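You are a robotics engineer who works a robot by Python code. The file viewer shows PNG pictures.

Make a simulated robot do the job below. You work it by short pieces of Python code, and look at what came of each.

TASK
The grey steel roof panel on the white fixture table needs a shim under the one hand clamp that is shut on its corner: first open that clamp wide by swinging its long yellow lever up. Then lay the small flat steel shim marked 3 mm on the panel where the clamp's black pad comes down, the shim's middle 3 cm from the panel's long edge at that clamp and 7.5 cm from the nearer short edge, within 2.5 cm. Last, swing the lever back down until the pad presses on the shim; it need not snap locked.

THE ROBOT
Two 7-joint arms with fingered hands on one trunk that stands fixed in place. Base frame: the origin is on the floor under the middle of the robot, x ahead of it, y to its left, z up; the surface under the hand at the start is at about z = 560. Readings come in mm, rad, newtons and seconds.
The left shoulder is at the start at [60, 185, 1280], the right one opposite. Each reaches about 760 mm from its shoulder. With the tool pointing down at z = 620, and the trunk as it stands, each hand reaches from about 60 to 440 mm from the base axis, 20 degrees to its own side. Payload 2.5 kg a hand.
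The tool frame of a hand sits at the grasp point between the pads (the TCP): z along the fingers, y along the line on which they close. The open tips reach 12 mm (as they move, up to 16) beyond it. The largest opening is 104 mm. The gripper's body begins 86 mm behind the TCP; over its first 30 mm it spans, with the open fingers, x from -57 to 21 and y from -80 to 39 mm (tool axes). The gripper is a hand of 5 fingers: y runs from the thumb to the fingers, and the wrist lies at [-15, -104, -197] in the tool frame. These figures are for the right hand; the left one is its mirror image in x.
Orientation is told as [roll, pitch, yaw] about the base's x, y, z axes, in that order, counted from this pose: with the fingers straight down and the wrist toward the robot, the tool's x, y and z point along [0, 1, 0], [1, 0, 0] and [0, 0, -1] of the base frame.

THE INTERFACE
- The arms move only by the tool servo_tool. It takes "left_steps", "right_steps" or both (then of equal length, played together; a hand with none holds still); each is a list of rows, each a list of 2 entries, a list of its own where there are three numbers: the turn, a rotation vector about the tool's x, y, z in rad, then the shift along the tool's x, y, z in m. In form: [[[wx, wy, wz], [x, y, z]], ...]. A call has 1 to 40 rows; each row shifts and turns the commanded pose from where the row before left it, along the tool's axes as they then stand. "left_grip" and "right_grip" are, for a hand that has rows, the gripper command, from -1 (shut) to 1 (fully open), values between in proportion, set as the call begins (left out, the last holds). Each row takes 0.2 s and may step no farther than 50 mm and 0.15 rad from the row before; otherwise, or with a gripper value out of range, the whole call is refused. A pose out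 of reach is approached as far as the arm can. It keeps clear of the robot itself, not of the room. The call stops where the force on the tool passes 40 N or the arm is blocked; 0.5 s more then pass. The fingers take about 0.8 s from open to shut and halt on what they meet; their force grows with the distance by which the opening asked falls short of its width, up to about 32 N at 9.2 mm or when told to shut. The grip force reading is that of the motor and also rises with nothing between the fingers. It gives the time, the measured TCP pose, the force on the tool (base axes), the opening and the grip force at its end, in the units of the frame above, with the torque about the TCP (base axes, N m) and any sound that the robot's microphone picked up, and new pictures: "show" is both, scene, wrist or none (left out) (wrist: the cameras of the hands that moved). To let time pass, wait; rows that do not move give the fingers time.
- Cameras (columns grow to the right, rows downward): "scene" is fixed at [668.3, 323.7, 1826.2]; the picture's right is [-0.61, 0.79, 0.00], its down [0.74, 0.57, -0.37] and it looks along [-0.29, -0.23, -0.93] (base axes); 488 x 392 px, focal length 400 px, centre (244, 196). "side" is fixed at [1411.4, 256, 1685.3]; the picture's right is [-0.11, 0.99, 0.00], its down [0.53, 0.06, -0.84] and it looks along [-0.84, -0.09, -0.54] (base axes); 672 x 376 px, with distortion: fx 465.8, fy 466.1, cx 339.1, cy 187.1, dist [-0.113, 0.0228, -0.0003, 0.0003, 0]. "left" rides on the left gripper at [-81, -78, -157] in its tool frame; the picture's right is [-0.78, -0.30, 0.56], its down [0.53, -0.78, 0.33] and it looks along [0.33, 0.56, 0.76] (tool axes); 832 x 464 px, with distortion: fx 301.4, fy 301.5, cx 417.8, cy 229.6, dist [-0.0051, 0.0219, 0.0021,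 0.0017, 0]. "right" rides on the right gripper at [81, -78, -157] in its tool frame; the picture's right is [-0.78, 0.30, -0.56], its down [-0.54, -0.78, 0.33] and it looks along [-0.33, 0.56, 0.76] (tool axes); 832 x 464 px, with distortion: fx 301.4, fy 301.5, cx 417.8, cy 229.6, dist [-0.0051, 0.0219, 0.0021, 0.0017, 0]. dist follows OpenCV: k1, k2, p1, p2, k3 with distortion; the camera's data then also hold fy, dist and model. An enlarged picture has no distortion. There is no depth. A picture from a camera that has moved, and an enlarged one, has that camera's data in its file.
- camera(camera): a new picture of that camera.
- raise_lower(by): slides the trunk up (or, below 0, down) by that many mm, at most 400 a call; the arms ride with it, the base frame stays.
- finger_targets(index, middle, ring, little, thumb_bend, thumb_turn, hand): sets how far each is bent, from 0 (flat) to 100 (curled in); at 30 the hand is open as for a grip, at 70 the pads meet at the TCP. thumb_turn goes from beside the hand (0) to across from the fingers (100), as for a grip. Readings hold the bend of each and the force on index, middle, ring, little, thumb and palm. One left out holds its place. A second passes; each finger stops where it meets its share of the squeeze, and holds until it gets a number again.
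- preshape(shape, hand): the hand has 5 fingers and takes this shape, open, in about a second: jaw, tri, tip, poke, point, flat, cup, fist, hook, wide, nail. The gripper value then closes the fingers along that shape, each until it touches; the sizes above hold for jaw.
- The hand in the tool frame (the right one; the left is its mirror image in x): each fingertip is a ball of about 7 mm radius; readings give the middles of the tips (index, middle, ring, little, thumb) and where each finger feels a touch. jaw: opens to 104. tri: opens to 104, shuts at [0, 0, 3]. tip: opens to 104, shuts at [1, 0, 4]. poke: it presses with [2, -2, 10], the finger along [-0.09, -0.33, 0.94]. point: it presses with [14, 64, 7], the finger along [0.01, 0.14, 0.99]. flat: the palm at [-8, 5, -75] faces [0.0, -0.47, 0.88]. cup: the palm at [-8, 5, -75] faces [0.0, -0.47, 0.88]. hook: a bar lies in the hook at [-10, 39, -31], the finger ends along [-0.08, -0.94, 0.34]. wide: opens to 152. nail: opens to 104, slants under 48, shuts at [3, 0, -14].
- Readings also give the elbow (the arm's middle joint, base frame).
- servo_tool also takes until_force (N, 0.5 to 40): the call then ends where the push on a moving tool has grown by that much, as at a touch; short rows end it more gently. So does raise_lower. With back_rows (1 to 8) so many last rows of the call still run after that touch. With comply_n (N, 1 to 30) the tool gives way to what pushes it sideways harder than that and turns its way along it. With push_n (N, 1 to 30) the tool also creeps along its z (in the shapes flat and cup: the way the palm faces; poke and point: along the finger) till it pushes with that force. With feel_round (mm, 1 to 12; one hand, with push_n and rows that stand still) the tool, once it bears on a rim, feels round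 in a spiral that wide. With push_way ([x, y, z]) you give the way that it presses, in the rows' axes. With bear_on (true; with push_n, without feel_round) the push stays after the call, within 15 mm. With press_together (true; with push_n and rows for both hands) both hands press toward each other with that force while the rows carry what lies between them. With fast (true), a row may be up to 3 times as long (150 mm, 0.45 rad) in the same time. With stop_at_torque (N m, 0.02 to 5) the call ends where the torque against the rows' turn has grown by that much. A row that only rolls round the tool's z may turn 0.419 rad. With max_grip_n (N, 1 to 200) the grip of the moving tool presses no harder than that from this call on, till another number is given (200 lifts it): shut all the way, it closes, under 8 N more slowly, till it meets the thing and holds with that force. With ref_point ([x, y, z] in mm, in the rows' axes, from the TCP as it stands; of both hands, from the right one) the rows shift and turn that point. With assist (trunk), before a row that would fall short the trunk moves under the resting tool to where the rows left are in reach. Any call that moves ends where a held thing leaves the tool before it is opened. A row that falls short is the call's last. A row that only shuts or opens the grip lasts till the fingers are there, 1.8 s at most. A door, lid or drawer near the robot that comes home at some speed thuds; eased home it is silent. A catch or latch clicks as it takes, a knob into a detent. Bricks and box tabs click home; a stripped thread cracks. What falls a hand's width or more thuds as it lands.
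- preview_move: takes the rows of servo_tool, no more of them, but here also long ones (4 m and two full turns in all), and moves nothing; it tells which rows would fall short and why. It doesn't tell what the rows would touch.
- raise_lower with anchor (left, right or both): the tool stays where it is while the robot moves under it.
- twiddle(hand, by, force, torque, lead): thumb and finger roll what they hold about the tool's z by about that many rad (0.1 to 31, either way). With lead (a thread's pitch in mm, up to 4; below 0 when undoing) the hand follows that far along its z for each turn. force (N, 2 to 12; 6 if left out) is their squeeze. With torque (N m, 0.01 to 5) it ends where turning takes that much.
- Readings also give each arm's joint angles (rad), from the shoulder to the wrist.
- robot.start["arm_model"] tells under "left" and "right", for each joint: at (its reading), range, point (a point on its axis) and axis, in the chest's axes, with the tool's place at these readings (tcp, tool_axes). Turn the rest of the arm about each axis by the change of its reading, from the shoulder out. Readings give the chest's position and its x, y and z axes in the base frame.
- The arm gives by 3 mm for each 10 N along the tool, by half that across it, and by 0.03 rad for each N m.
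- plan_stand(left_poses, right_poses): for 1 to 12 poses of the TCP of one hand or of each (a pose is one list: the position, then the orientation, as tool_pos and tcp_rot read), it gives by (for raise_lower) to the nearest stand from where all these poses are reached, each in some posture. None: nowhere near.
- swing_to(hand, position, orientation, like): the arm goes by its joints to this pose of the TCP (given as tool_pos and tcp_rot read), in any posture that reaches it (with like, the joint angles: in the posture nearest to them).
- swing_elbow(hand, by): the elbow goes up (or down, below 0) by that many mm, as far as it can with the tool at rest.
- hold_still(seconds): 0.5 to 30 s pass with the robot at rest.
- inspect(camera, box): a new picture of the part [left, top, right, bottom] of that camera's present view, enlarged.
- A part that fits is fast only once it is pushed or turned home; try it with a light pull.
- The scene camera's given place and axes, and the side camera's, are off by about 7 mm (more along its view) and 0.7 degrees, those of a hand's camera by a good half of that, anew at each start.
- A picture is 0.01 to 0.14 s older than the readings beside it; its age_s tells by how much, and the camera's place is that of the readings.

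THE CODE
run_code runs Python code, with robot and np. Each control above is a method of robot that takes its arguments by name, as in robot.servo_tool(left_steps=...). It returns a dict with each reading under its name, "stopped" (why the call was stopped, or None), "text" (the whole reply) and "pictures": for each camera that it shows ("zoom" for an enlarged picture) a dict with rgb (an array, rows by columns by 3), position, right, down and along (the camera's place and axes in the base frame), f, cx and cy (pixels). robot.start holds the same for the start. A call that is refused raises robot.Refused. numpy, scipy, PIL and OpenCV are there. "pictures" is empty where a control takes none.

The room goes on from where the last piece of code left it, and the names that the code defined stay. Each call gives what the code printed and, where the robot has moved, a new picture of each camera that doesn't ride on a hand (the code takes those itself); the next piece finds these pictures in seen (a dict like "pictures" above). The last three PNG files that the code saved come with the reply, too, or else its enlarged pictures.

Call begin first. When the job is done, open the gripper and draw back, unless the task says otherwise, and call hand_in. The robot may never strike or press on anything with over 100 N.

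Request:
begin()

```text
The code runs in /workdir/runs/start0.
t: 0.0
left_tool_pos: [446.1, 288.1, 1242.8]
left_tcp_rot: [-0.001, 0.0, 0.0]
left_wrist_force: [0.1, -0.1, 0.5]
left_torque: [0.01, -0.01, 0.01]
left_opening: 103.5
left_finger_force: 0.0
left_shape: jaw
left_bend: [30.0, 30.0, 30.0, 30.0, 30.0, 97.0]
left_finger forces: [0.1, 0.0, 0.0, 0.1, 0.0, 0.0]
left_fingertips: [[-6.8, 57.6, 2.7], [10.6, 58.2, 4.5], [28.0, 60.4, 0.2], [43.2, 56.1, -18.8], [-0.2, -58.8, 1.6]]
left_joint angles: [1.154, 0.93, -0.312, 1.88, 1.094, -1.976, 0.473]
left_elbow: [220.6, 397.5, 1227.0]
right_tool_pos: [492.1, -149.3, 1212.9]
right_tcp_rot: [0.001, 0.0, 0.001]
right_wrist_force: [0.2, -0.7, 0.4]
right_torque: [0.0, 0.01, -0.01]
right_opening: 103.7
right_finger_force: 0.0
right_shape: jaw
right_bend: [30.0, 30.0, 30.0, 30.0, 30.0, 97.0]
right_finger forces: [0.1, 0.1, 0.0, 0.0, 0.1, 0.0]
right_fingertips: [[6.1, 57.8, 2.9], [-11.9, 59.1, 3.7], [-27.5, 59.3, 0.1], [-42.6, 56.6, -19.3], [-0.5, -59.1, 1.9]]
right_joint angles: [1.482, 0.737, -0.96, 1.847, -2.061, 1.761, -2.246]
right_elbow: [271.7, -354.3, 1272.0]
trunk travel left (down, up): [-675.0, 265.0]
chest position: [0.5, 0.9, 1280.4]
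chest axes: [[1.0, 0.0, 0.0], [0.0, 1.0, 0.0], [0.0, 0.0, 1.0]]
at 0 s; pictures: scene, side
```

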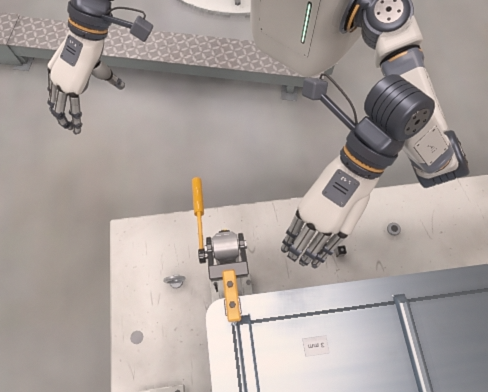

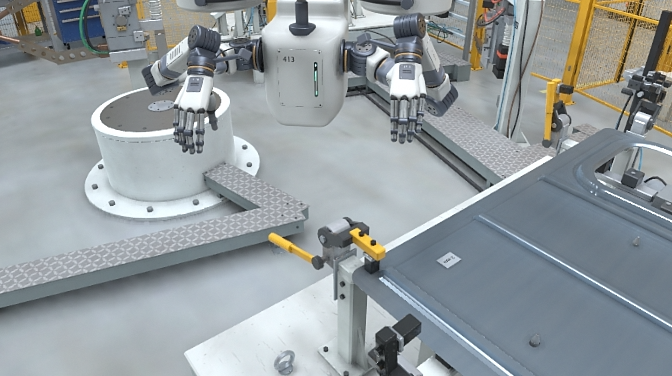

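```python
import numpy as np, json
from PIL import Image
def save(p,name):
    Image.fromarray(np.asarray(p['rgb']).astype(np.uint8)).save(name)
print(robot.start.keys())
r=robot.inspect(camera='side',box=[250,190,470,330]); z1=r['pictures']['zoom']; save(z1,'z1.png'); print(r['text'])
r=robot.inspect(camera='scene',box=[160,165,350,375]); z2=r['pictures']['zoom']; save(z2,'z2.png'); print(r['text'])
r=robot.camera(camera='left'); L=r['pictures']['left']; save(L,'l.png'); print({k:v for k,v in L.items() if k!='rgb'})
print({k:v for k,v in z1.items() if k!='rgb'})
print(robot.start['arm_model'])
```

```text
dict_keys(['stopped', 'text', 't', 'left_tool_pos', 'left_tcp_rot', 'left_wrist_force', 'left_torque', 'left_opening', 'left_finger_force', 'left_shape', 'left_bend', 'left_finger forces', 'left_fingertips', 'left_joint angles', 'left_elbow', 'right_tool_pos', 'right_tcp_rot', 'right_wrist_force', 'right_torque', 'right_opening', 'right_finger_force', 'right_shape', 'right_bend', 'right_finger forces', 'right_fingertips', 'right_joint angles', 'right_elbow', 'trunk travel left (down, up)', 'chest position', 'chest axes', 'pictures', 'arm_model'])
2.64 times; it has an f, cx and cy of its own
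1.87 times; it has an f, cx and cy of its own
{'position': array([ 368.3,  207.6, 1401.1]), 'right': array([-0.2979, -0.7756, -0.5565]), 'down': array([-0.7765,  0.536 , -0.3314]), 'along': array([ 0.5554,  0.3334, -0.7619]), 'f': 301.4, 'cx': 417.8, 'cy': 229.6, 'fy': 301.5, 'dist': array([-0.0051,  0.0219,  0.0021,  0.0017,  0.    ]), 'model': 'radial', 'age_s': 0.071}
{'position': array([1411.4,  256. , 1685.3]), 'right': array([-0.1091,  0.994 ,  0.    ]), 'down': array([ 0.5329,  0.0585, -0.8442]), 'along': array([-0.8391, -0.0921, -0.5361]), 'f': 1232.0, 'cx': 279.0, 'cy': -7.8, 'age_s': 0.085}
{'left': {'at': [1.15384, 0.93096, -0.31311, 1.87972, 1.0938, -1.97554, 0.47333], 'range': [[-1.15192, 2.96706], [-0.40143, 2.56563], [-2.56563, 2.56563], [0.03491, 2.51327], [-2.86234, 2.86234], [-2.00713, 2.00713], [-3.00197, 3.00197]], 'point': [[60.0, 126.2, 0.0], [60.0, 185.0, 0.0], [104.2, 250.0, -19.6], [219.6, 397.9, -49.9], [268.4, 377.2, 17.3], [342.0, 303.1, 160.0], [375.1, 303.1, 116.1]], 'axis': [[0.0, -1.0, 0.0], [0.4049, 0.0, 0.9143], [-0.546, -0.8022, 0.2418], [0.573, -0.5681, -0.5907], [-0.4163, 0.4191, -0.8069], [-0.3641, -0.89, -0.2744], [-0.6019, 0.0, 0.7986]], 'slides': [False, False, False, False, False, False, False], 'tcp': [446.5, 288.1, -37.3], 'tool_axes': [[0.0, 1.0, 0.0], [1.0, 0.0, 0.0001], [0.0001, 0.0, -1.0]]}, 'right': {'at': [1.48126, 0.7367, -0.9608, 1.84621, -2.06158, 1.76016, -2.24572], 'range': [[-1.15192, 2.96706], [-0.40143, 2.56563], [-2.56563, 2.56563], [0.03491, 2.51327], [-2.86234, 2.86234], [-2.00713, 2.00713], [-3.00197, 3.00197]], 'point': [[60.0, -126.2, 0.0], [60.0, -185.0, 0.0], [119.8, -239.4, -5.4], [271.2, -354.3, -7.4], [320.0, -300.1, 37.4], [386.5, -164.5, 129.2], [419.6, -164.5, 85.3]], 'axis': [[0.0, -1.0, 0.0], [-0.0894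, 0.0, -0.996], [0.7377, -0.6718, -0.0662], [-0.3101, -0.4244, 0.8507], [0.3764, 0.7669, 0.5197], [-0.6238, 0.6246, -0.4699], [0.6019, 0.0003, -0.7986]], 'slides': [False, False, False, False, False, False, False], 'tcp': [491.0, -149.4, -68.0], 'tool_axes': [[-0.0005, 1.0, 0.0], [1.0, 0.0005, 0.0001], [0.0001, 0.0, -1.0]]}}
at 0 s; pictures: z1.png, z2.png, l.png
```

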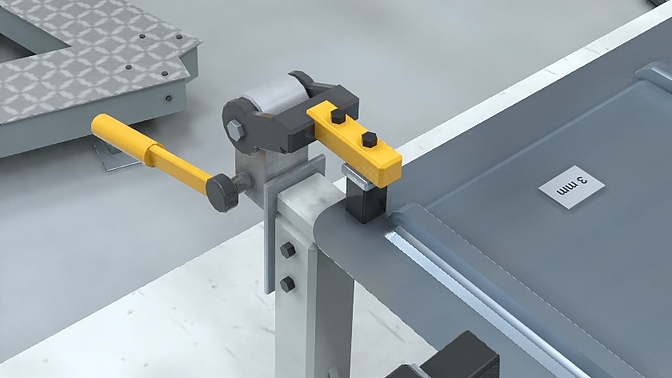

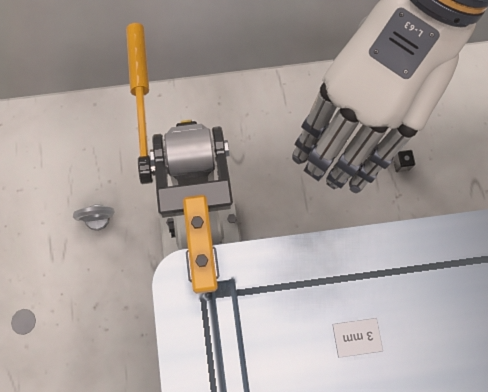

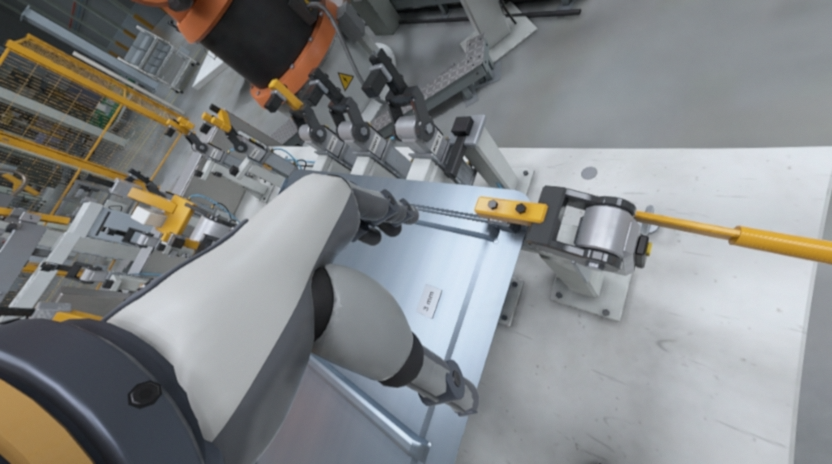

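```python
import cv2
def ray(p,u,v):
    f=p['f']; fy=p.get('fy',f)
    if 'dist' in p and p['dist'] is not None:
        K=np.array([[f,0,p['cx']],[0,fy,p['cy']],[0,0,1.]])
        x,y=cv2.undistortPoints(np.array([[[u,v]]],float),K,np.array(p['dist'],float))[0,0]
    else: x=(u-p['cx'])/f; y=(v-p['cy'])/fy
    d=np.array(p['along'])+x*np.array(p['right'])+y*np.array(p['down'])
    return np.array(p['position'],float), d/np.linalg.norm(d)
def tri(*obs):
    A=np.zeros((3,3));b=np.zeros(3);R=[]
    for p,u,v in obs:
        o,d=ray(p,u,v);M=np.eye(3)-np.outer(d,d);A+=M;b+=M@o;R.append((o,M))
    X=np.linalg.solve(A,b)
    return X.round(1),[round(float(np.linalg.norm(M@(X-o))),1) for o,M in R]
def proj(p,X):
    d=np.array(X,float)-np.array(p['position']);c=np.array([d@p['right'],d@p['down'],d@p['along']])
    f=p['f']; fy=p.get('fy',f)
    K=np.array([[f,0,p['cx']],[0,fy,p['cy']],[0,0,1.]])
    D=np.array(p['dist'],float) if 'dist' in p else np.zeros(5)
    return cv2.projectPoints(c[None],np.zeros(3),np.zeros(3),K,D)[0][0,0].round(1)
def onz(p,u,v,z):
    o,d=ray(p,u,v);return (o+d*(z-o[2])/d[2]).round(1)
r=robot.camera(camera='right'); Rr=r['pictures']['right']; save(Rr,'r.png')
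r=robot.inspect(camera='left',box=[460,140,830,340]); z3=r['pictures']['zoom']; save(z3,'z3.png')
r=robot.inspect(camera='side',box=[260,205,400,305]); z4=r['pictures']['zoom']; save(z4,'z4.png')
print('shim',tri((z1,572,186),(z2,358,337),(L,430,301)))
print('bolt1',tri((z1,338,114),(z2,197,222),(L,521,208)))
print('bolt2',tri((z1,369,138),(z2,201,261),(L,493,204)))
print('lever collar',tri((z1,152,153),(z2,139,92),(L,737,236)))
print('lever tip',tri((z1,97,124),(z2,135,25)))
print('lever hub',tri((z1,220,193),(z2,145,169)))
```

```text
shim (array([559.3, 428.2, 953.3]), [4.8, 6.1, 4.7])
bolt1 (array([ 577.5,  219. , 1028.1]), [5.3, 6.6, 4.0])
bolt2 (array([ 606.7,  247.3, 1028.2]), [5.4, 6.4, 3.9])
lever collar (array([467.6,  27.3, 873.6]), [7.3, 12.0, 7.6])
lever tip (array([401.5, -46.3, 857.6]), [4.9, 4.9])
lever hub (array([559.5, 112.1, 915.8]), [4.7, 4.7])
at 0 s; pictures: r.png, z3.png, z4.png
```

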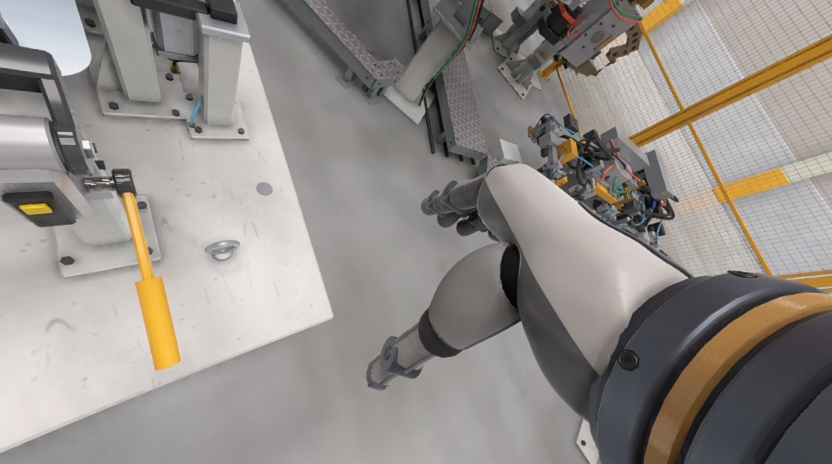

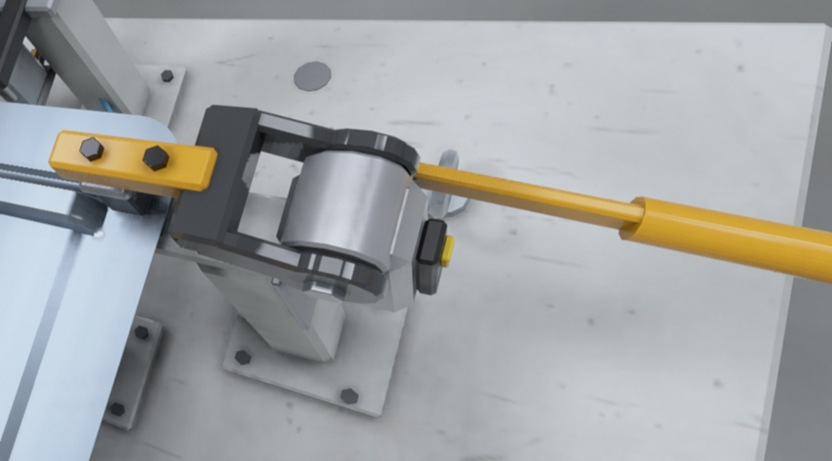

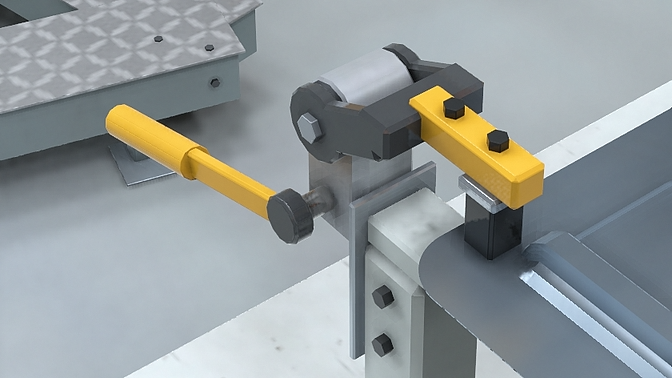

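```python
r=robot.inspect(camera='right',box=[0,130,300,390]); z5=r['pictures']['zoom']; save(z5,'z5.png')
r=robot.inspect(camera='scene',box=[175,170,265,270]); z6=r['pictures']['zoom']; save(z6,'z6.png')
r=robot.inspect(camera='side',box=[420,240,480,280]); z7=r['pictures']['zoom']; save(z7,'z7.png')
print(z5['rgb'].shape,z6['rgb'].shape)
print({k:v for k,v in Rr.items() if k!='rgb'})
print('collar',tri((Rr,149,281),(z1,152,153),(z2,139,92),(L,737,236)))
print('collar',tri((Rr,149,281),(L,737,236)))
print('hub',tri((Rr,123,182),(z1,223,190),(z2,145,169)))
print('tip',tri((Rr,167,364),(z1,99,125),(z2,135,25)))
```

```text
(461, 832, 3) (392, 488, 3)
{'position': array([ 413.2,  -68.9, 1366.9]), 'right': array([ 0.2963, -0.7762,  0.5566]), 'down': array([-0.7768, -0.5349, -0.3324]), 'along': array([ 0.5557, -0.3339, -0.7614]), 'f': 301.4, 'cx': 417.8, 'cy': 229.6, 'fy': 301.5, 'dist': array([-0.0051,  0.0219,  0.0021,  0.0017,  0.    ]), 'model': 'radial', 'age_s': 0.074}
collar (array([470.1,  28.7, 877.1]), [4.2, 7.0, 10.3, 10.7])
collar (array([466.8,  29.1, 876.9]), [7.4, 7.4])
hub (array([556.8, 113.1, 915.8]), [2.0, 3.9, 4.7])
tip (array([402.4, -43.9, 858.6]), [1.5, 4.5, 3.0])
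at 0 s; pictures: z5.png, z6.png, z7.png
```

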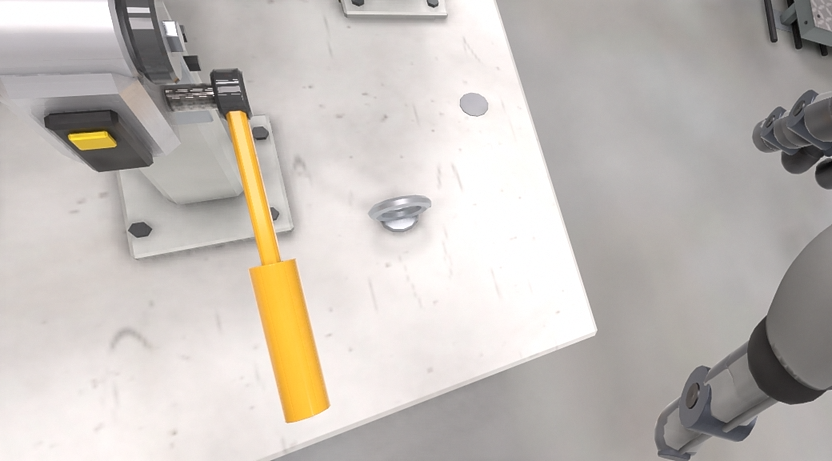

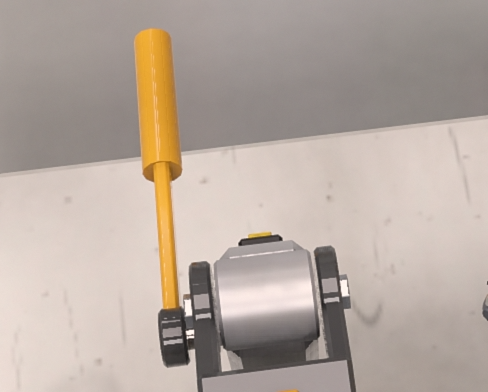

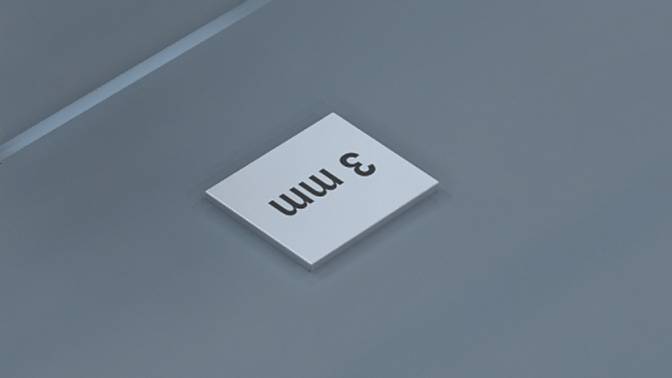

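```python
from scipy.spatial.transform import Rotation as Rot
R0=np.array([[0,1,0],[1,0,0],[0,0,-1.]]).T
def R_of(rpy): return Rot.from_euler('xyz',rpy).as_matrix()@R0
def rpy_of(R): return Rot.from_matrix(R@R0.T).as_euler('xyz')
def unit(v): v=np.array(v,float); return v/np.linalg.norm(v)
a=onz(z2,190,249,955); b=onz(z2,486,211,955); print(a,b,np.degrees(np.arctan2(*(b-a)[[1,0]])))
a=onz(z2,153,290,955); b=onz(z2,165,390,955); print(a,b,np.degrees(np.arctan2(*(b-a)[[1,0]])))
a=onz(L,520,250,955); b=onz(L,459,455,955); print(a,b,np.degrees(np.arctan2(*(b-a)[[1,0]])))
print('shim corners',[onz(z7,u,v,955) for u,v in [(333,112),(438,182),(311,264),(206,192)]])
H=np.array([557,113,916.]); az=np.radians(45)
fw=np.array([np.cos(az),np.sin(az),0]); up=np.array([0,0,1.]); nn=np.cross(fw,up)
def lever_pose(th,rad=200,tilt=0,pitch=0):
    t=np.radians(th); e=-fw*np.cos(t)+up*np.sin(t); tg=fw*np.sin(t)+up*np.cos(t)
    z=-e; y=tg; x=np.cross(y,z); R=np.c_[x,y,z]
    R=R@Rot.from_euler('yx',[tilt,pitch],degrees=True).as_matrix()
    return H+rad*e,R
for tilt in (0,):
  for pitch in (0,-20,20,35):
    ps=[]
    for th in (-15,15,45,75,105):
        p,R=lever_pose(th,200,tilt,pitch); ps.append(list(p)+list(rpy_of(R)))
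    print(tilt,pitch,lever_pose(-15,200,tilt,pitch)[1][:,2].round(2),robot.plan_stand(right_poses=[[float(x) for x in p] for p in ps])['text'])
```

```text
[604.2 225.9 955. ] [360.3 471.1 955. ] 134.84771143331605
[664.5 221.1 955. ] [735.4 296.6 955. ] 46.799685125916966
[552.8 256.7 955. ] [343.6 465.6 955. ] 135.04111153050476
shim corners [array([529.2, 428.8, 955. ]), array([554.1, 452.9, 955. ]), array([588.7, 418. , 955. ]), array([564.4, 393.8, 955. ])]
0 0 [0.68 0.68 0.26] by: None
0 -20 [0.58 0.58 0.57] by: None
0 20 [ 0.7   0.7  -0.09] by: None
0 35 [ 0.66  0.66 -0.34] by: None
at 0 s; pictures: scene, side
```

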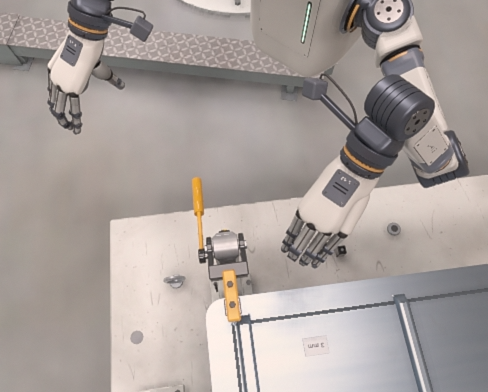

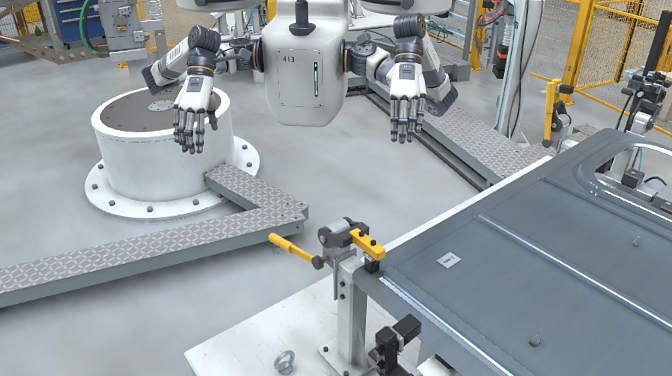

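```python
from scipy.optimize import least_squares
AM=robot.start['arm_model']
def rod(a,t):
    K=np.array([[0,-a[2],a[1]],[a[2],0,-a[0]],[-a[1],a[0],0]]);return np.eye(3)+np.sin(t)*K+(1-np.cos(t))*K@K
_M={h:dict(at=np.array(AM[h]['at']),ax=[unit(a) for a in AM[h]['axis']],pt=np.array(AM[h]['point']),tcp=np.array(AM[h]['tcp']),R=np.array(AM[h]['tool_axes']).T,rng=np.array(AM[h]['range'])) for h in ('left','right')}
def fk(h,q,cz=1280.4,full=False):
    m=_M[h];R=np.eye(3);t=np.array([0.5,0.9,cz]);P=[];A=[]
    for i in range(7):
        P.append(R@m['pt'][i]+t);A.append(R@m['ax'][i])
        Ri=rod(m['ax'][i],q[i]-m['at'][i]);t=t+R@(m['pt'][i]-Ri@m['pt'][i]);R=R@Ri
    if full: return R@m['tcp']+t,R@m['R'],np.array(P),np.array(A)
    return R@m['tcp']+t,R@m['R']
def ik(h,p,R,cz,q0,it=60,marg=0.05):
    m=_M[h];q=np.array(q0,float);lo=m['rng'][:,0]+marg;hi=m['rng'][:,1]-marg
    for k in range(it):
        pp,RR,P,A=fk(h,q,cz,True)
        e=np.r_[(p-pp)/300,Rot.from_matrix(R@RR.T).as_rotvec()]
        if np.linalg.norm(e)<1e-3:break
        J=np.r_[np.cross(A,pp-P).T/300,A.T]
        free=np.ones(7,bool)
        for _ in range(3):
            Jf=J*free;dq=Jf.T@np.linalg.solve(Jf@Jf.T+1e-3*np.eye(6),e)
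            bad=((q<=lo)&(dq<0))|((q>=hi)&(dq>0))
            if not bad.any():break
            free&=~bad
        s=np.abs(dq).max()
        if s>0.4:dq*=0.4/s
        q=np.clip(q+dq,lo,hi)
    return q,np.linalg.norm(e)
rng=np.random.default_rng(0)
def iks(h,p,R,cz,n=8):
    m=_M[h];out=[]
    for k in range(n):
        q0=m['at'] if k==0 else rng.uniform(m['rng'][:,0],m['rng'][:,1])
        q,e=ik(h,p,R,cz,q0,40)
        if e<3e-3: out.append(q)
    return out
import time;t0=time.time()
for pitch in (0,25,45):
  print('pitch',pitch)
  for th in (-15,30,60,90,110):
    p,R=lever_pose(th,200,0,pitch)
    print(th,[cz for cz in range(800,1541,100) if iks('right',p,R,cz,4)])
print(time.time()-t0)
```

```text
pitch 0
-15 [800, 900, 1100]
30 [800, 900, 1000, 1100, 1200, 1300, 1400, 1500]
60 [800, 900, 1000, 1100, 1200, 1300, 1400, 1500]
90 [1200, 1300, 1400, 1500]
110 []
pitch 25
-15 [800, 900, 1000]
30 [800, 900, 1000, 1100, 1200, 1300, 1400, 1500]
60 [900, 1000, 1100, 1200, 1300, 1400, 1500]
90 []
110 []
pitch 45
-15 [800, 900, 1000, 1100, 1200, 1300]
30 [800, 900, 1000, 1100, 1200, 1300, 1400, 1500]
60 [1100, 1200, 1300, 1400, 1500]
90 []
110 []
18.016804456710815
at 0 s; pictures: none, as the robot has not moved
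```

```python
r=robot.inspect(camera='side',box=[490,50,672,200]); save(r['pictures']['zoom'],'a.png')
r=robot.inspect(camera='left',box=[130,50,500,240]); save(r['pictures']['zoom'],'b.png')
r=robot.inspect(camera='side',box=[170,200,500,376]); save(r['pictures']['zoom'],'c.png')
```

```text
at 0 s; pictures: a.png, b.png, c.png
```

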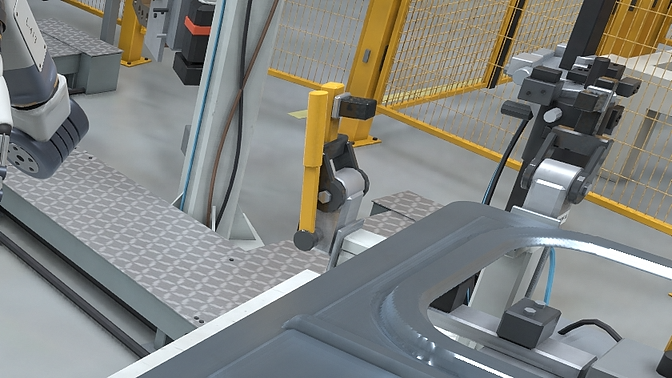

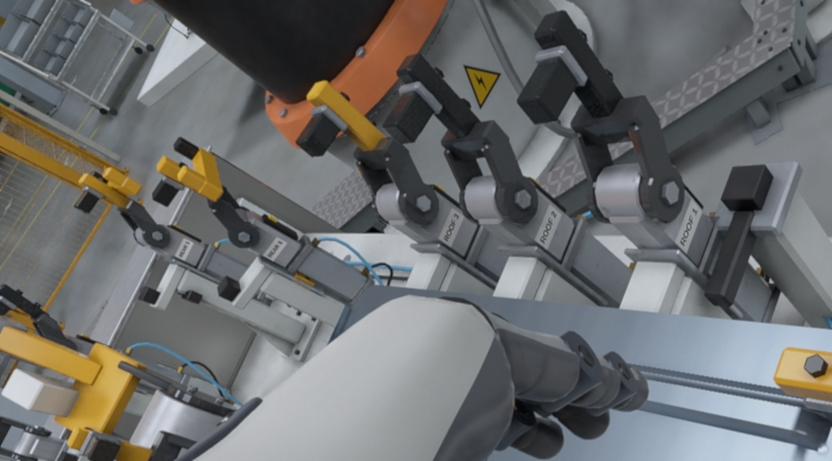

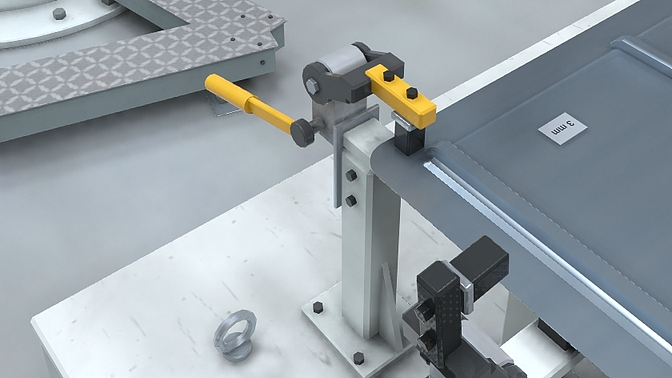

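```python
def lever_pose(th,rad=200,tilt=0,pitch=0,roll=0):
    t=np.radians(th); e=-fw*np.cos(t)+up*np.sin(t); tg=fw*np.sin(t)+up*np.cos(t)
    z=-e; y=tg; x=np.cross(y,z); R=np.c_[x,y,z]
    R=R@Rot.from_euler('ZYX',[roll,tilt,pitch],degrees=True).as_matrix()
    return H+rad*e,R
def follow(h,poses,cz,q):
    Q=[]
    for p,R in poses:
        q2,e=ik(h,p,R,cz,q,20)
        if e>3e-3 or (Q and np.abs(q2-q).max()>0.7): break
        q=q2;Q.append(q)
    return Q
ths=list(range(90,-16,-15))
t0=time.time()
for roll in (0,-30,30):
 for tilt in (-25,0,25):
  for pitch in (-15,0,15):
    res=[]
    poses=[lever_pose(t,200,tilt,pitch,roll) for t in ths]
    for cz in (1150,1250):
        best=0
        for q in iks('right',*poses[0],cz,2):
            best=max(best,len(follow('right',poses,cz,q)))
        res.append(ths[best-1] if best else None)
    print(roll,tilt,pitch,res)
print(time.time()-t0)
```

```text
0 -25 -15 [75, 90]
0 -25 0 [60, 45]
0 -25 15 [None, None]
0 0 -15 [30, 30]
0 0 0 [90, 60]
0 0 15 [None, None]
0 25 -15 [0, 75]
0 25 0 [None, 90]
0 25 15 [None, None]
-30 -25 -15 [None, 75]
-30 -25 0 [None, None]
-30 -25 15 [None, None]
-30 0 -15 [90, 60]
-30 0 0 [None, 90]
-30 0 15 [None, None]
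-30 25 -15 [None, None]
-30 25 0 [None, None]
-30 25 15 [None, None]
30 -25 -15 [0, 0]
30 -25 0 [None, None]
30 -25 15 [None, None]
30 0 -15 [75, 30]
30 0 0 [90, 60]
30 0 15 [None, None]
30 25 -15 [45, 75]
30 25 0 [0, 15]
30 25 15 [None, 90]
5.075610399246216
at 0 s; pictures: none, as the robot has not moved
```

```python
def ik8(h,p,R,cz,q0,it=40,marg=0.12,czr=(850,1540)):
    m=_M[h];q=np.r_[q0,cz/300];lo=np.r_[m['rng'][:,0]+marg,czr[0]/300];hi=np.r_[m['rng'][:,1]-marg,czr[1]/300]
    lo[3]=0.35
    q=np.clip(q,lo,hi)
    for k in range(it):
        pp,RR,P,A=fk(h,q[:7],q[7]*300,True)
        e=np.r_[(p-pp)/300,Rot.from_matrix(R@RR.T).as_rotvec()]
        if np.linalg.norm(e)<1e-3:break
        J=np.c_[np.r_[np.cross(A,pp-P).T/300,A.T],[0,0,1,0,0,0]]
        free=np.ones(8,bool)
        for _ in range(4):
            Jf=J*free;dq=Jf.T@np.linalg.solve(Jf@Jf.T+1e-3*np.eye(6),e)
            bad=((q<=lo)&(dq<0))|((q>=hi)&(dq>0))
            if not bad.any():break
            free&=~bad
        s=np.abs(dq).max()
        if s>0.3:dq*=0.3/s
        q=np.clip(q+dq,lo,hi)
    return q[:7],q[7]*300,np.linalg.norm(e)
def follow8(h,poses,cz,q):
    Q=[]
    for p,R in poses:
        q2,cz2,e=ik8(h,p,R,cz,q)
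        if e>3e-3 or (Q and np.abs(q2-q).max()>0.7): break
        q=q2;cz=cz2;Q.append(np.r_[q,cz])
    return Q
np.set_printoptions(precision=2,suppress=True,linewidth=160)
ths=list(range(85,-16,-10))
t0=time.time()
for roll in (0,30):
 for tilt in (-25,0,25):
  for pitch in (-15,0,15):
    poses=[lever_pose(t,200,tilt,pitch,roll) for t in ths]
    best=[]
    for k in range(6):
        q0=_M['right']['at'] if k==0 else rng.uniform(*_M['right']['rng'].T)
        Q=follow8('right',poses,1300,q0)
        if len(Q)>len(best):best=Q
    print(roll,tilt,pitch,ths[len(best)-1] if best else None, best[0] if best else '', best[-1] if best else '')
print(time.time()-t0)
```

```text
0 -25 -15 35 [   2.22    0.07   -2.2     1.64    0.89   -0.6     1.23 1216.2 ] [  2.5    0.81  -1.87   2.32   0.24  -0.95   1.69 850.  ]
0 -25 0 -15 [   1.03    0.01   -1.41    1.21    0.29   -1.02    0.49 1453.25] [  0.53   0.6   -1.09   2.25  -1.65  -1.04   1.93 850.1 ]
0 -25 15 25 [   1.46   -0.15   -1.42    1.04   -2.32    1.38   -2.79 1318.17] [  1.71   0.68  -0.98   2.38  -2.5    1.48  -2.11 898.16]
0 0 -15 -15 [   1.17    0.16   -0.85    1.52    0.81   -1.18    0.25 1223.77] [  0.23   0.29  -0.49   1.89   0.28   0.81   0.25 850.  ]
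0 0 0 25 [   1.35    0.14   -1.15    1.27   -2.09    1.15   -2.88 1285.24] [  0.99   0.89  -0.58   2.39  -2.5    0.66  -2.32 922.11]
0 0 15 75 [   1.34   -0.28   -2.17    0.4     2.07   -0.69   -0.17 1494.96] [   1.4    -0.09   -2.45    0.92    1.66   -0.17    0.46 1540.  ]
0 25 -15 -15 [   1.31    0.28   -0.94    1.32   -1.76    0.99   -2.88 1193.48] [  0.84   0.68  -1.19   1.65  -2.36  -1.27  -2.8  850.  ]
0 25 0 -15 [   1.28   -0.03   -0.57    0.95    1.14   -1.4    -0.01 1226.81] [  0.32  -0.21   0.2    1.83   2.09  -1.21  -1.35 850.43]
0 25 15 None  
30 -25 -15 -15 [   0.57   -0.28   -0.85    1.16   -0.61   -1.12    0.6  1445.52] [  0.18   0.14  -0.85   2.2   -1.82  -0.92   2.11 851.21]
30 -25 0 -15 [   1.04   -0.28   -1.07    1.05    0.02   -1.52    0.65 1369.33] [  0.4    0.5   -1.11   2.33  -1.4   -1.19   2.02 898.2 ]
30 -25 15 None  
30 0 -15 -15 [   1.1     0.05   -1.83    1.16    0.07   -0.84    1.69 1505.91] [  0.86   0.53  -1.72   1.8   -1.71  -1.73   2.88 940.19]
30 0 0 -15 [   0.81   -0.28   -0.55    1.32   -0.01   -1.45    0.4  1346.24] [ -0.04   0.1   -0.36   2.24   0.37   0.21   0.43 859.78]
30 0 15 -15 [   0.97   -0.28   -0.66    0.82    0.25   -1.32    0.43 1428.99] [  -0.11    0.44   -0.48    1.95    0.36    0.52    0.59 1010.53]
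30 25 -15 -15 [   1.34    0.27   -1.      1.64   -2.4     1.19   -1.97 1168.98] [  0.23   0.17  -0.52   1.8   -2.74  -0.87  -2.38 850.  ]
30 25 0 -15 [   1.29    0.22   -1.      1.42   -2.16    1.19   -2.23 1233.75] [  0.27   0.4   -0.51   1.92  -2.74  -0.67  -2.26 850.  ]
30 25 15 -15 [   1.3     0.09   -1.      1.05   -1.94    1.23   -2.53 1292.08] [  0.64   0.86  -0.93   2.    -2.23  -0.71  -2.51 850.65]
6.4257330894470215
at 0 s; pictures: none, as the robot has not moved
```

```python
ths=list(range(-15,86,10))
t0=time.time()
for h in ('left','right'):
 for roll in (90,60,120):
  for a in (45,60,75,90):
    poses=[lever_pose(t,185,-a,0,roll) for t in ths]
    res=[]
    for cz in (1150,1280,1380):
        best=0
        q,e=ik(h,*poses[0],cz,_M[h]['at'])
        if e<3e-3: best=len(follow(h,poses,cz,q))
        res.append(ths[best-1] if best else None)
    print(h,roll,a,res)
print(time.time()-t0)
sc=robot.start['pictures']['scene']
print(onz(sc,110,220,560),onz(sc,480,176,560))
```

```text
left 90 45 [85, 85, 75]
left 90 60 [75, 75, 75]
left 90 75 [75, 65, 65]
left 90 90 [65, 65, 55]
left 60 45 [85, 85, 85]
left 60 60 [85, 85, 85]
left 60 75 [85, 85, -15]
left 60 90 [85, 85, 75]
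left 120 45 [65, 65, None]
left 120 60 [55, 55, 55]
left 120 75 [45, 45, 45]
left 120 90 [35, 35, 25]
right 90 45 [None, None, -15]
right 90 60 [45, None, None]
right 90 75 [35, 35, 35]
right 90 90 [25, 25, 25]
right 60 45 [None, None, None]
right 60 60 [None, None, None]
right 60 75 [35, 35, None]
right 60 90 [15, 15, None]
right 120 45 [None, -15, -15]
right 120 60 [45, None, None]
right 120 75 [35, 35, 35]
right 120 90 [25, 25, 25]
3.9388771057128906
[ 612.3 -283.3  560. ] [-289.2  620.7  560. ]
at 0 s; pictures: none, as the robot has not moved
```

```python
def loc(X): d=np.array(X)-H; return np.array([d@fw,d@nn,d@up]).round(1)
def show(n,*o):
    X,r=tri(*o); print(n,X,loc(X),r); return X
show('pivot near',(z4,308,128),(z6,185,306),(z5,180,35))
show('pivot far',(z3,324,291),(z6,349,290))
show('tip corner +nn',(z4,513,183),(z2,194,291),(z3,62,131))
show('tip corner -nn',(z4,543,163),(z2,217,289),(z3,51,161))
show('root corner +nn',(z4,410,101),(z2,184,198),(z3,216,148))
show('bolt1',(z1,338,114),(z2,197,222),(L,521,208))
show('bolt2',(z1,369,138),(z2,201,261),(L,493,204))
print('pad corners',[loc(onz(z4,u,v,955)) for u,v in [(465,243),(491,260),(521,243)]])
print('edge',loc([604.2,225.9,955]),loc([664.5,221.1,955]),loc([552.8,256.7,955]))
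```

```text
pivot near [550.1 123.6 983. ] [  2.6 -12.4  67. ] [2.8, 3.2, 0.8]
pivot far [482.6 187.  952.4] [  -0.3 -104.9   36.4] [1.0, 1.0]
tip corner +nn [ 634.9  258.9 1019.7] [158.3 -48.1 103.7] [5.9, 6.2, 3.5]
tip corner -nn [ 618.6  275.5 1022.3] [158.5 -71.3 106.3] [5.9, 7.2, 3.4]
root corner +nn [ 565.8  190.7 1020.1] [ 61.2 -48.7 104.1] [4.6, 6.2, 3.5]
bolt1 [ 577.5  219.  1028.1] [ 89.4 -60.5 112.1] [5.3, 6.6, 4.0]
bolt2 [ 606.7  247.3 1028.2] [130.1 -59.8 112.2] [5.4, 6.4, 3.9]
pad corners [array([120.4, -40.2,  39. ]), array([141.5, -42.6,  39. ]), array([141.8, -67. ,  39. ])]
edge [113.2 -46.5  39. ] [152.5  -0.4  39. ] [  98.6 -104.6   39. ]
at 0 s; pictures: none, as the robot has not moved
```

```python
S=dict(robot.start)
def upd(r):
    for k,v in r.items():
        if k not in('pictures','text'): S[k]=v
    return r
def pose(h): return np.array(S[h+'_tool_pos'],float),R_of(S[h+'_tcp_rot'])
def rows_for(p0,Rq,targets,ds=30,da=0.1):
    rows=[];p=np.array(p0,float);R=Rq.copy()
    for pt,Rt in targets:
        pt=np.array(pt,float);rv=Rot.from_matrix(R.T@Rt).as_rotvec()
        n=max(1,int(np.ceil(max(np.linalg.norm(pt-p)/ds,np.linalg.norm(rv)/da)-1e-6)))
        dp=(pt-p)/n
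        for i in range(n):
            rows.append([[float(x) for x in rv/n],[float(x) for x in R.T@dp/1000]])
            R=R@Rot.from_rotvec(rv/n).as_matrix()
        p=pt
    return rows
def rep(h,r=None):
    print(h,'stopped:',S.get('stopped'),'| pos',S[h+'_tool_pos'],'rot',S[h+'_tcp_rot'],'F',S[h+'_wrist_force'],'T',S[h+'_torque'],'open',S[h+'_opening'],'gf',S[h+'_finger_force'],'ff',S[h+'_finger forces'],'cz',S['chest position'][2])
def go(h,targets,ds=30,da=0.1,grip=None,quiet=False,**kw):
    rows=rows_for(*pose(h),targets,ds,da)
    for i in range(0,len(rows),40):
        a={h+'_steps':rows[i:i+40]}
        if grip is not None:a[h+'_grip']=grip
        r=upd(robot.servo_tool(**a,**kw))
        if r['stopped']:break
    if not quiet: rep(h)
    return r
def prev(h,targets):
    rows=rows_for(*pose(h),targets,60,0.2)
    r=robot.preview_move(**{h+'_steps':rows[:40]});print(len(rows),r['text']);return r
def cam(c,name=None):
    p=robot.camera(camera=c)['pictures'][c]
    if name: save(p,name)
    return p
def zoom(c,box,name=None):
    p=robot.inspect(camera=c,box=[int(b) for b in box])['pictures']['zoom']
    if name: save(p,name)
    return p
p,R=lever_pose(-15,185,-75,0,90); print(p,R,rpy_of(R))
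pre=p-R[:,2]*130
prev('left',[(pre,R),(p,R)]+[lever_pose(t,185,-75,0,90) for t in (0,15,30)])
```

```text
[430.64 -13.36 868.12] [[ 0.61  0.71  0.35]
 [ 0.61 -0.71  0.35]
 [ 0.5   0.   -0.87]] [ 0.52  0.   -0.79]
17 every row is in reach
left fingertips at the last pose, as now bent (base frame): [[480.0, -46.0, 1007.0], [492.0, -35.0, 1001.0], [505.0, -23.0, 1001.0], [517.0, -8.0, 1015.0], [402.0, 41.0, 1006.0]]
at 0 s; pictures: scene, side
```

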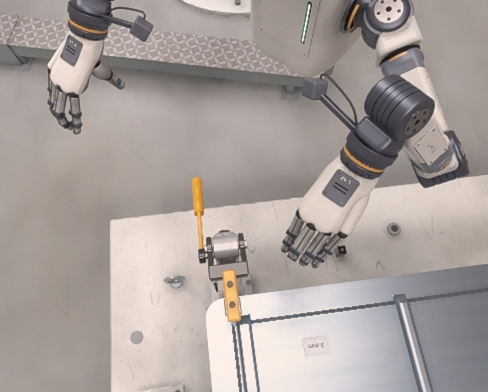

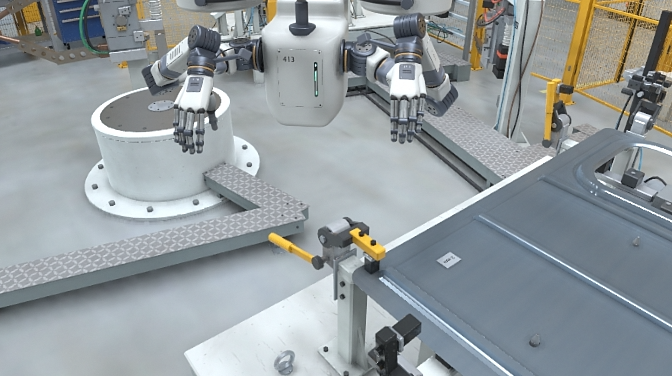

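```python
pr,Rr_=pose('right')
go('right',[(pr+[-30,-60,0],Rr_)])
R2=cam('right')
p,R=lever_pose(-15,185,-85,0,90)
go('left',[(np.array([420,120,1150]),R_of([0.15,0,-0.4]))])
L2=cam('left','a.png')
go('left',[(p-R[:,2]*130,R)])
L3=cam('left','b.png')
R3=cam('right','c.png')
```

```text
right stopped: None | pos [459.6, -210.0, 1213.2] rot [0.003, -0.001, 0.001] F [-0.1, 0.2, 0.9] T [0.02, -0.03, 0.04] open 103.7 gf 0.0 ff [0.1, 0.0, 0.0, 0.0, 0.1, 0.0] cz 1280.4
left stopped: None | pos [420.1, 119.1, 1150.4] rot [0.149, -0.002, -0.401] F [-0.1, 0.7, 0.2] T [0.03, 0.01, 0.0] open 103.5 gf 0.1 ff [0.0, 0.0, 0.0, 0.0, 0.0, 0.0] cz 1280.8
left stopped: None | pos [399.2, -41.8, 988.8] rot [0.351, 0.003, -0.784] F [0.8, 0.5, 0.3] T [-0.01, 0.01, 0.05] open 103.5 gf 0.1 ff [0.1, 0.1, 0.0, 0.1, 0.1, 0.1] cz 1281.2
at 5 s; pictures: scene, side, a.png, b.png, c.png
```

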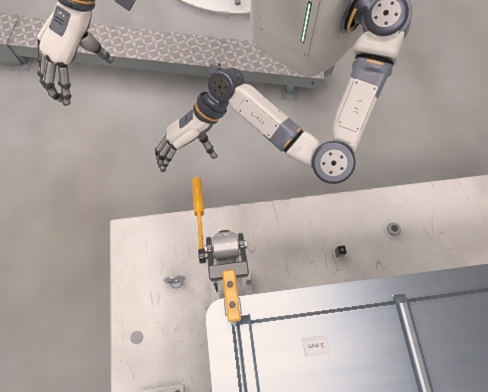

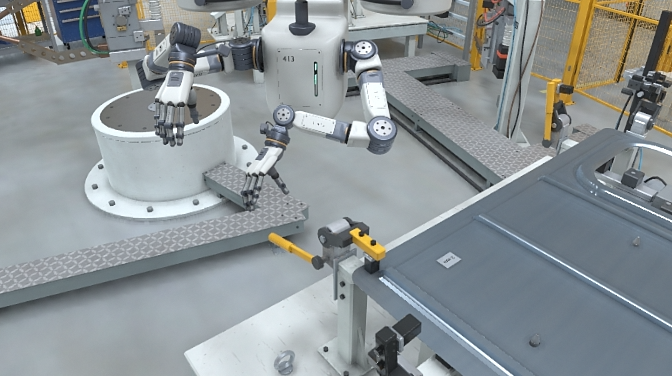

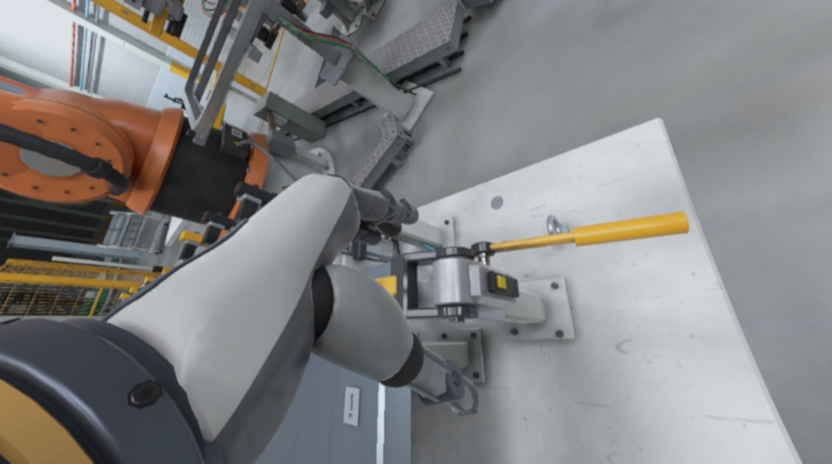

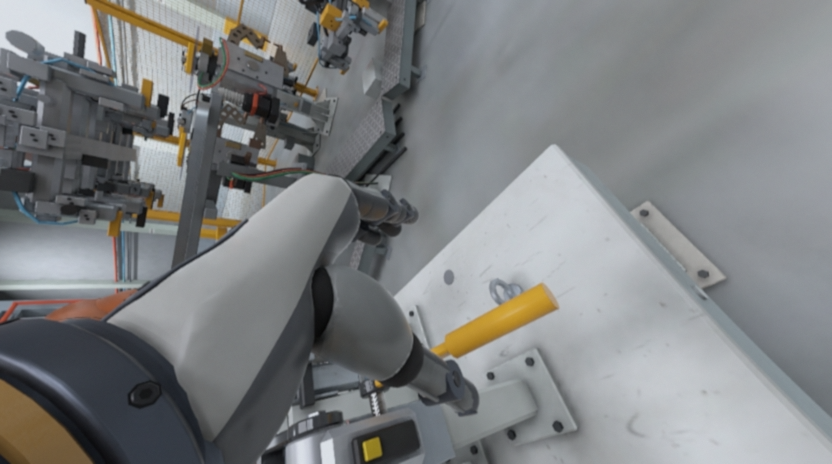

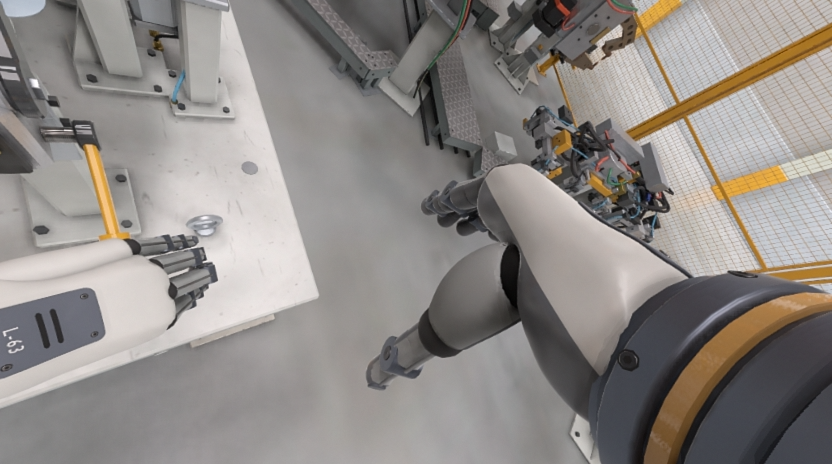

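```python
OBS={
'disc':[('left',z3,312,76),('left',L2,497,203),('left',L3,449,277),('right',z5,473,104),('right',R3,249,168),('scene',z2,23,321)],
'tcorner':[('left',z3,826,23),('left',L2,660,118),('left',L3,555,145),('right',z5,597,332),('right',R3,318,296),('scene',sc,110,220)],
'bA':[('left',z3,349,396),('left',L2,559,333),('left',L3,558,426),('right',z5,140,229),('right',R3,41,230)],
'bB':[('left',L2,554,285),('left',L3,529,361),('right',R3,126,224)],
'shim':[('side',z7,322,188),('scene',z2,358,337),('left',L,430,301),('left',L2,351,406)],
'ab1':[('side',z4,454,104),('scene',z2,197,222),('left',z3,155,157)],
'ab2':[('side',z4,498,137),('scene',z2,201,261),('left',z3,91,149)],
'btn':[('left',z3,448,250),('left',L2,501,282),('left',L3,372,448),('right',z5,92,140),('scene',z6,260,235)],
'tip':[('left',L2,687,223),('left',L3,549,297),('right',z5,307,412),('scene',z6,152,37),('side',z4,116,118)],
'collar':[('left',L2,577,236),('left',L3,452,345),('right',z5,274,268),('scene',z6,162,171),('side',z4,194,160),('left',z3,635,220)],
'hub':[('left',L2,481,249),('right',z5,230,93),('scene',z6,174,337),('side',z4,291,215),('right',R3,85,133)],
}
CAMS=['left','right','scene','side']; CE={c:np.zeros(6) for c in CAMS}
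def corr(c,p,e=None):
    e=CE[c] if e is None else e
    B=np.c_[p['right'],p['down'],p['along']]; q=dict(p)
    B2=B@Rot.from_rotvec(e[3:]).as_matrix()
    q['position']=np.array(p['position'])+B@e[:3]; q['right'],q['down'],q['along']=B2.T
    return q
def bundle():
    names=list(OBS); X0=np.array([tri(*[o[1:] for o in OBS[n]])[0] for n in names])
    loc_={}
    for n in names:
        for k,(c,p,u,v) in enumerate(OBS[n]):
            o,d=ray(p,u,v);B=np.c_[p['right'],p['down'],p['along']];loc_[n,k]=(o,B,np.linalg.solve(B,d))
    def res(x):
        E=x[:24].reshape(4,6);X=x[24:].reshape(-1,3);out=[]
        Rs=[Rot.from_rotvec(e[3:]).as_matrix() for e in E]
        for i,n in enumerate(names):
            for k,(c,p,u,v) in enumerate(OBS[n]):
                j=CAMS.index(c);o,B,dl=loc_[n,k];w=(B@Rs[j]).T@(X[i]-o-B@E[j,:3])
                out+=list((w/np.linalg.norm(w)-dl/np.linalg.norm(dl))/(0.004 if j<2 else 0.002))
        for j in range(4):
            s=0.55 if j<2 else 1
            out+=list(E[j]/(s*np.array([4,4,8,0.007,0.007,0.007])))
        return np.array(out)
    s=least_squares(res,np.r_[np.zeros(24),X0.ravel()],loss='soft_l1',x_scale=np.r_[np.tile([1,1,1,.002,.002,.002],4),np.ones(X0.size)])
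    for j,c in enumerate(CAMS): CE[c]=s.x[6*j:6*j+6]; print(c,CE[c][:3],np.degrees(CE[c][3:]))
    P={}
    for i,n in enumerate(names):
        P[n]=s.x[24+3*i:27+3*i]; print(n,P[n],loc(P[n]),tri(*[(corr(c,p),u,v) for c,p,u,v in OBS[n]])[1])
    return P
P=bundle()
d=P['tip']-P['hub']; print(np.linalg.norm(d),np.degrees(np.arctan2(-d[1],-d[0])),np.degrees(np.arcsin(d[2]/np.linalg.norm(d))))
```

```text
left [-0.47 -3.14  7.62] [-0.04 -0.06 -0.36]
right [-0.5   1.26 -4.42] [-0.49  0.07  0.05]
scene [ 0.35 -2.6   0.62] [0.22 0.18 0.01]
side [1.14 0.38 0.73] [-0.09  0.24 -0.15]
disc [818.05  38.47 558.73] [ 131.9  237.3 -357.3] [0.7, 1.3, 2.6, 0.5, 2.0, 0.1]
tcorner [ 603.43 -289.37  547.77] [-251.7  317.3 -368.2] [1.8, 1.2, 2.5, 1.6, 3.2, 1.6]
bA [487.48 206.19 573.62] [  16.7 -115.1 -342.4] [0.8, 1.3, 1.2, 0.7, 1.6]
bB [553.72 128.39 578.87] [   8.6  -13.2 -337.1] [1.2, 1.8, 1.6]
shim [559.13 429.25 954.8 ] [ 225.1 -222.1   38.8] [1.0, 0.7, 0.9, 1.7]
ab1 [ 577.05  221.38 1031.1 ] [ 90.8 -62.5 115.1] [0.2, 0.3, 0.1]
ab2 [ 605.49  249.52 1030.67] [130.8 -62.2 114.7] [0.5, 0.6, 0.5]
btn [480.94 124.8  946.39] [-45.4 -62.1  30.4] [0.3, 0.7, 0.8, 0.9, 1.1]
tip [393.98 -42.51 851.58] [-225.2   -5.3  -64.4] [2.7, 1.2, 1.9, 0.7, 1.2]
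collar [468.4   30.51 878.18] [-121.    -4.3  -37.8] [1.8, 1.4, 2.0, 2.3, 1.7, 0.9]
hub [552.71 115.19 910.81] [-1.5 -4.6 -5.2] [0.7, 1.6, 0.1, 0.5, 1.9]
231.45376355357175 44.811681033084994 -14.826239622604009
at 5 s; pictures: none, as the robot has not moved
```

```python
H=np.array([552.7,115.2,910.8])
def gp1(th,depth=7):
    p,R=lever_pose(th,190,-85,0,90); return p+R[:,2]*depth,R
p,R=gp1(-15)
go('left',[(p-R[:,2]*50,R)])
go('left',[(p,R)],ds=10,until_force=8)
L4=cam('left','a.png'); zoom('side',[230,170,400,300],'b.png'); zoom('scene',[140,130,270,270],'c.png')
```

```text
left stopped: None | pos [411.6, -25.8, 901.2] rot [0.346, 0.0, -0.782] F [0.4, -0.2, 0.1] T [0.02, 0.02, -0.01] open 103.5 gf 0.0 ff [0.0, 0.0, 0.0, 0.1, 0.0, 0.0] cz 1280.7
left stopped: None | pos [425.8, -12.6, 857.2] rot [0.346, -0.001, -0.792] F [-0.2, -0.2, -0.2] T [-0.01, 0.02, 0.03] open 103.5 gf 0.0 ff [0.1, 0.1, 0.0, 0.1, 0.0, 0.1] cz 1280.7
at 8 s; pictures: scene, side, a.png, b.png, c.png
```

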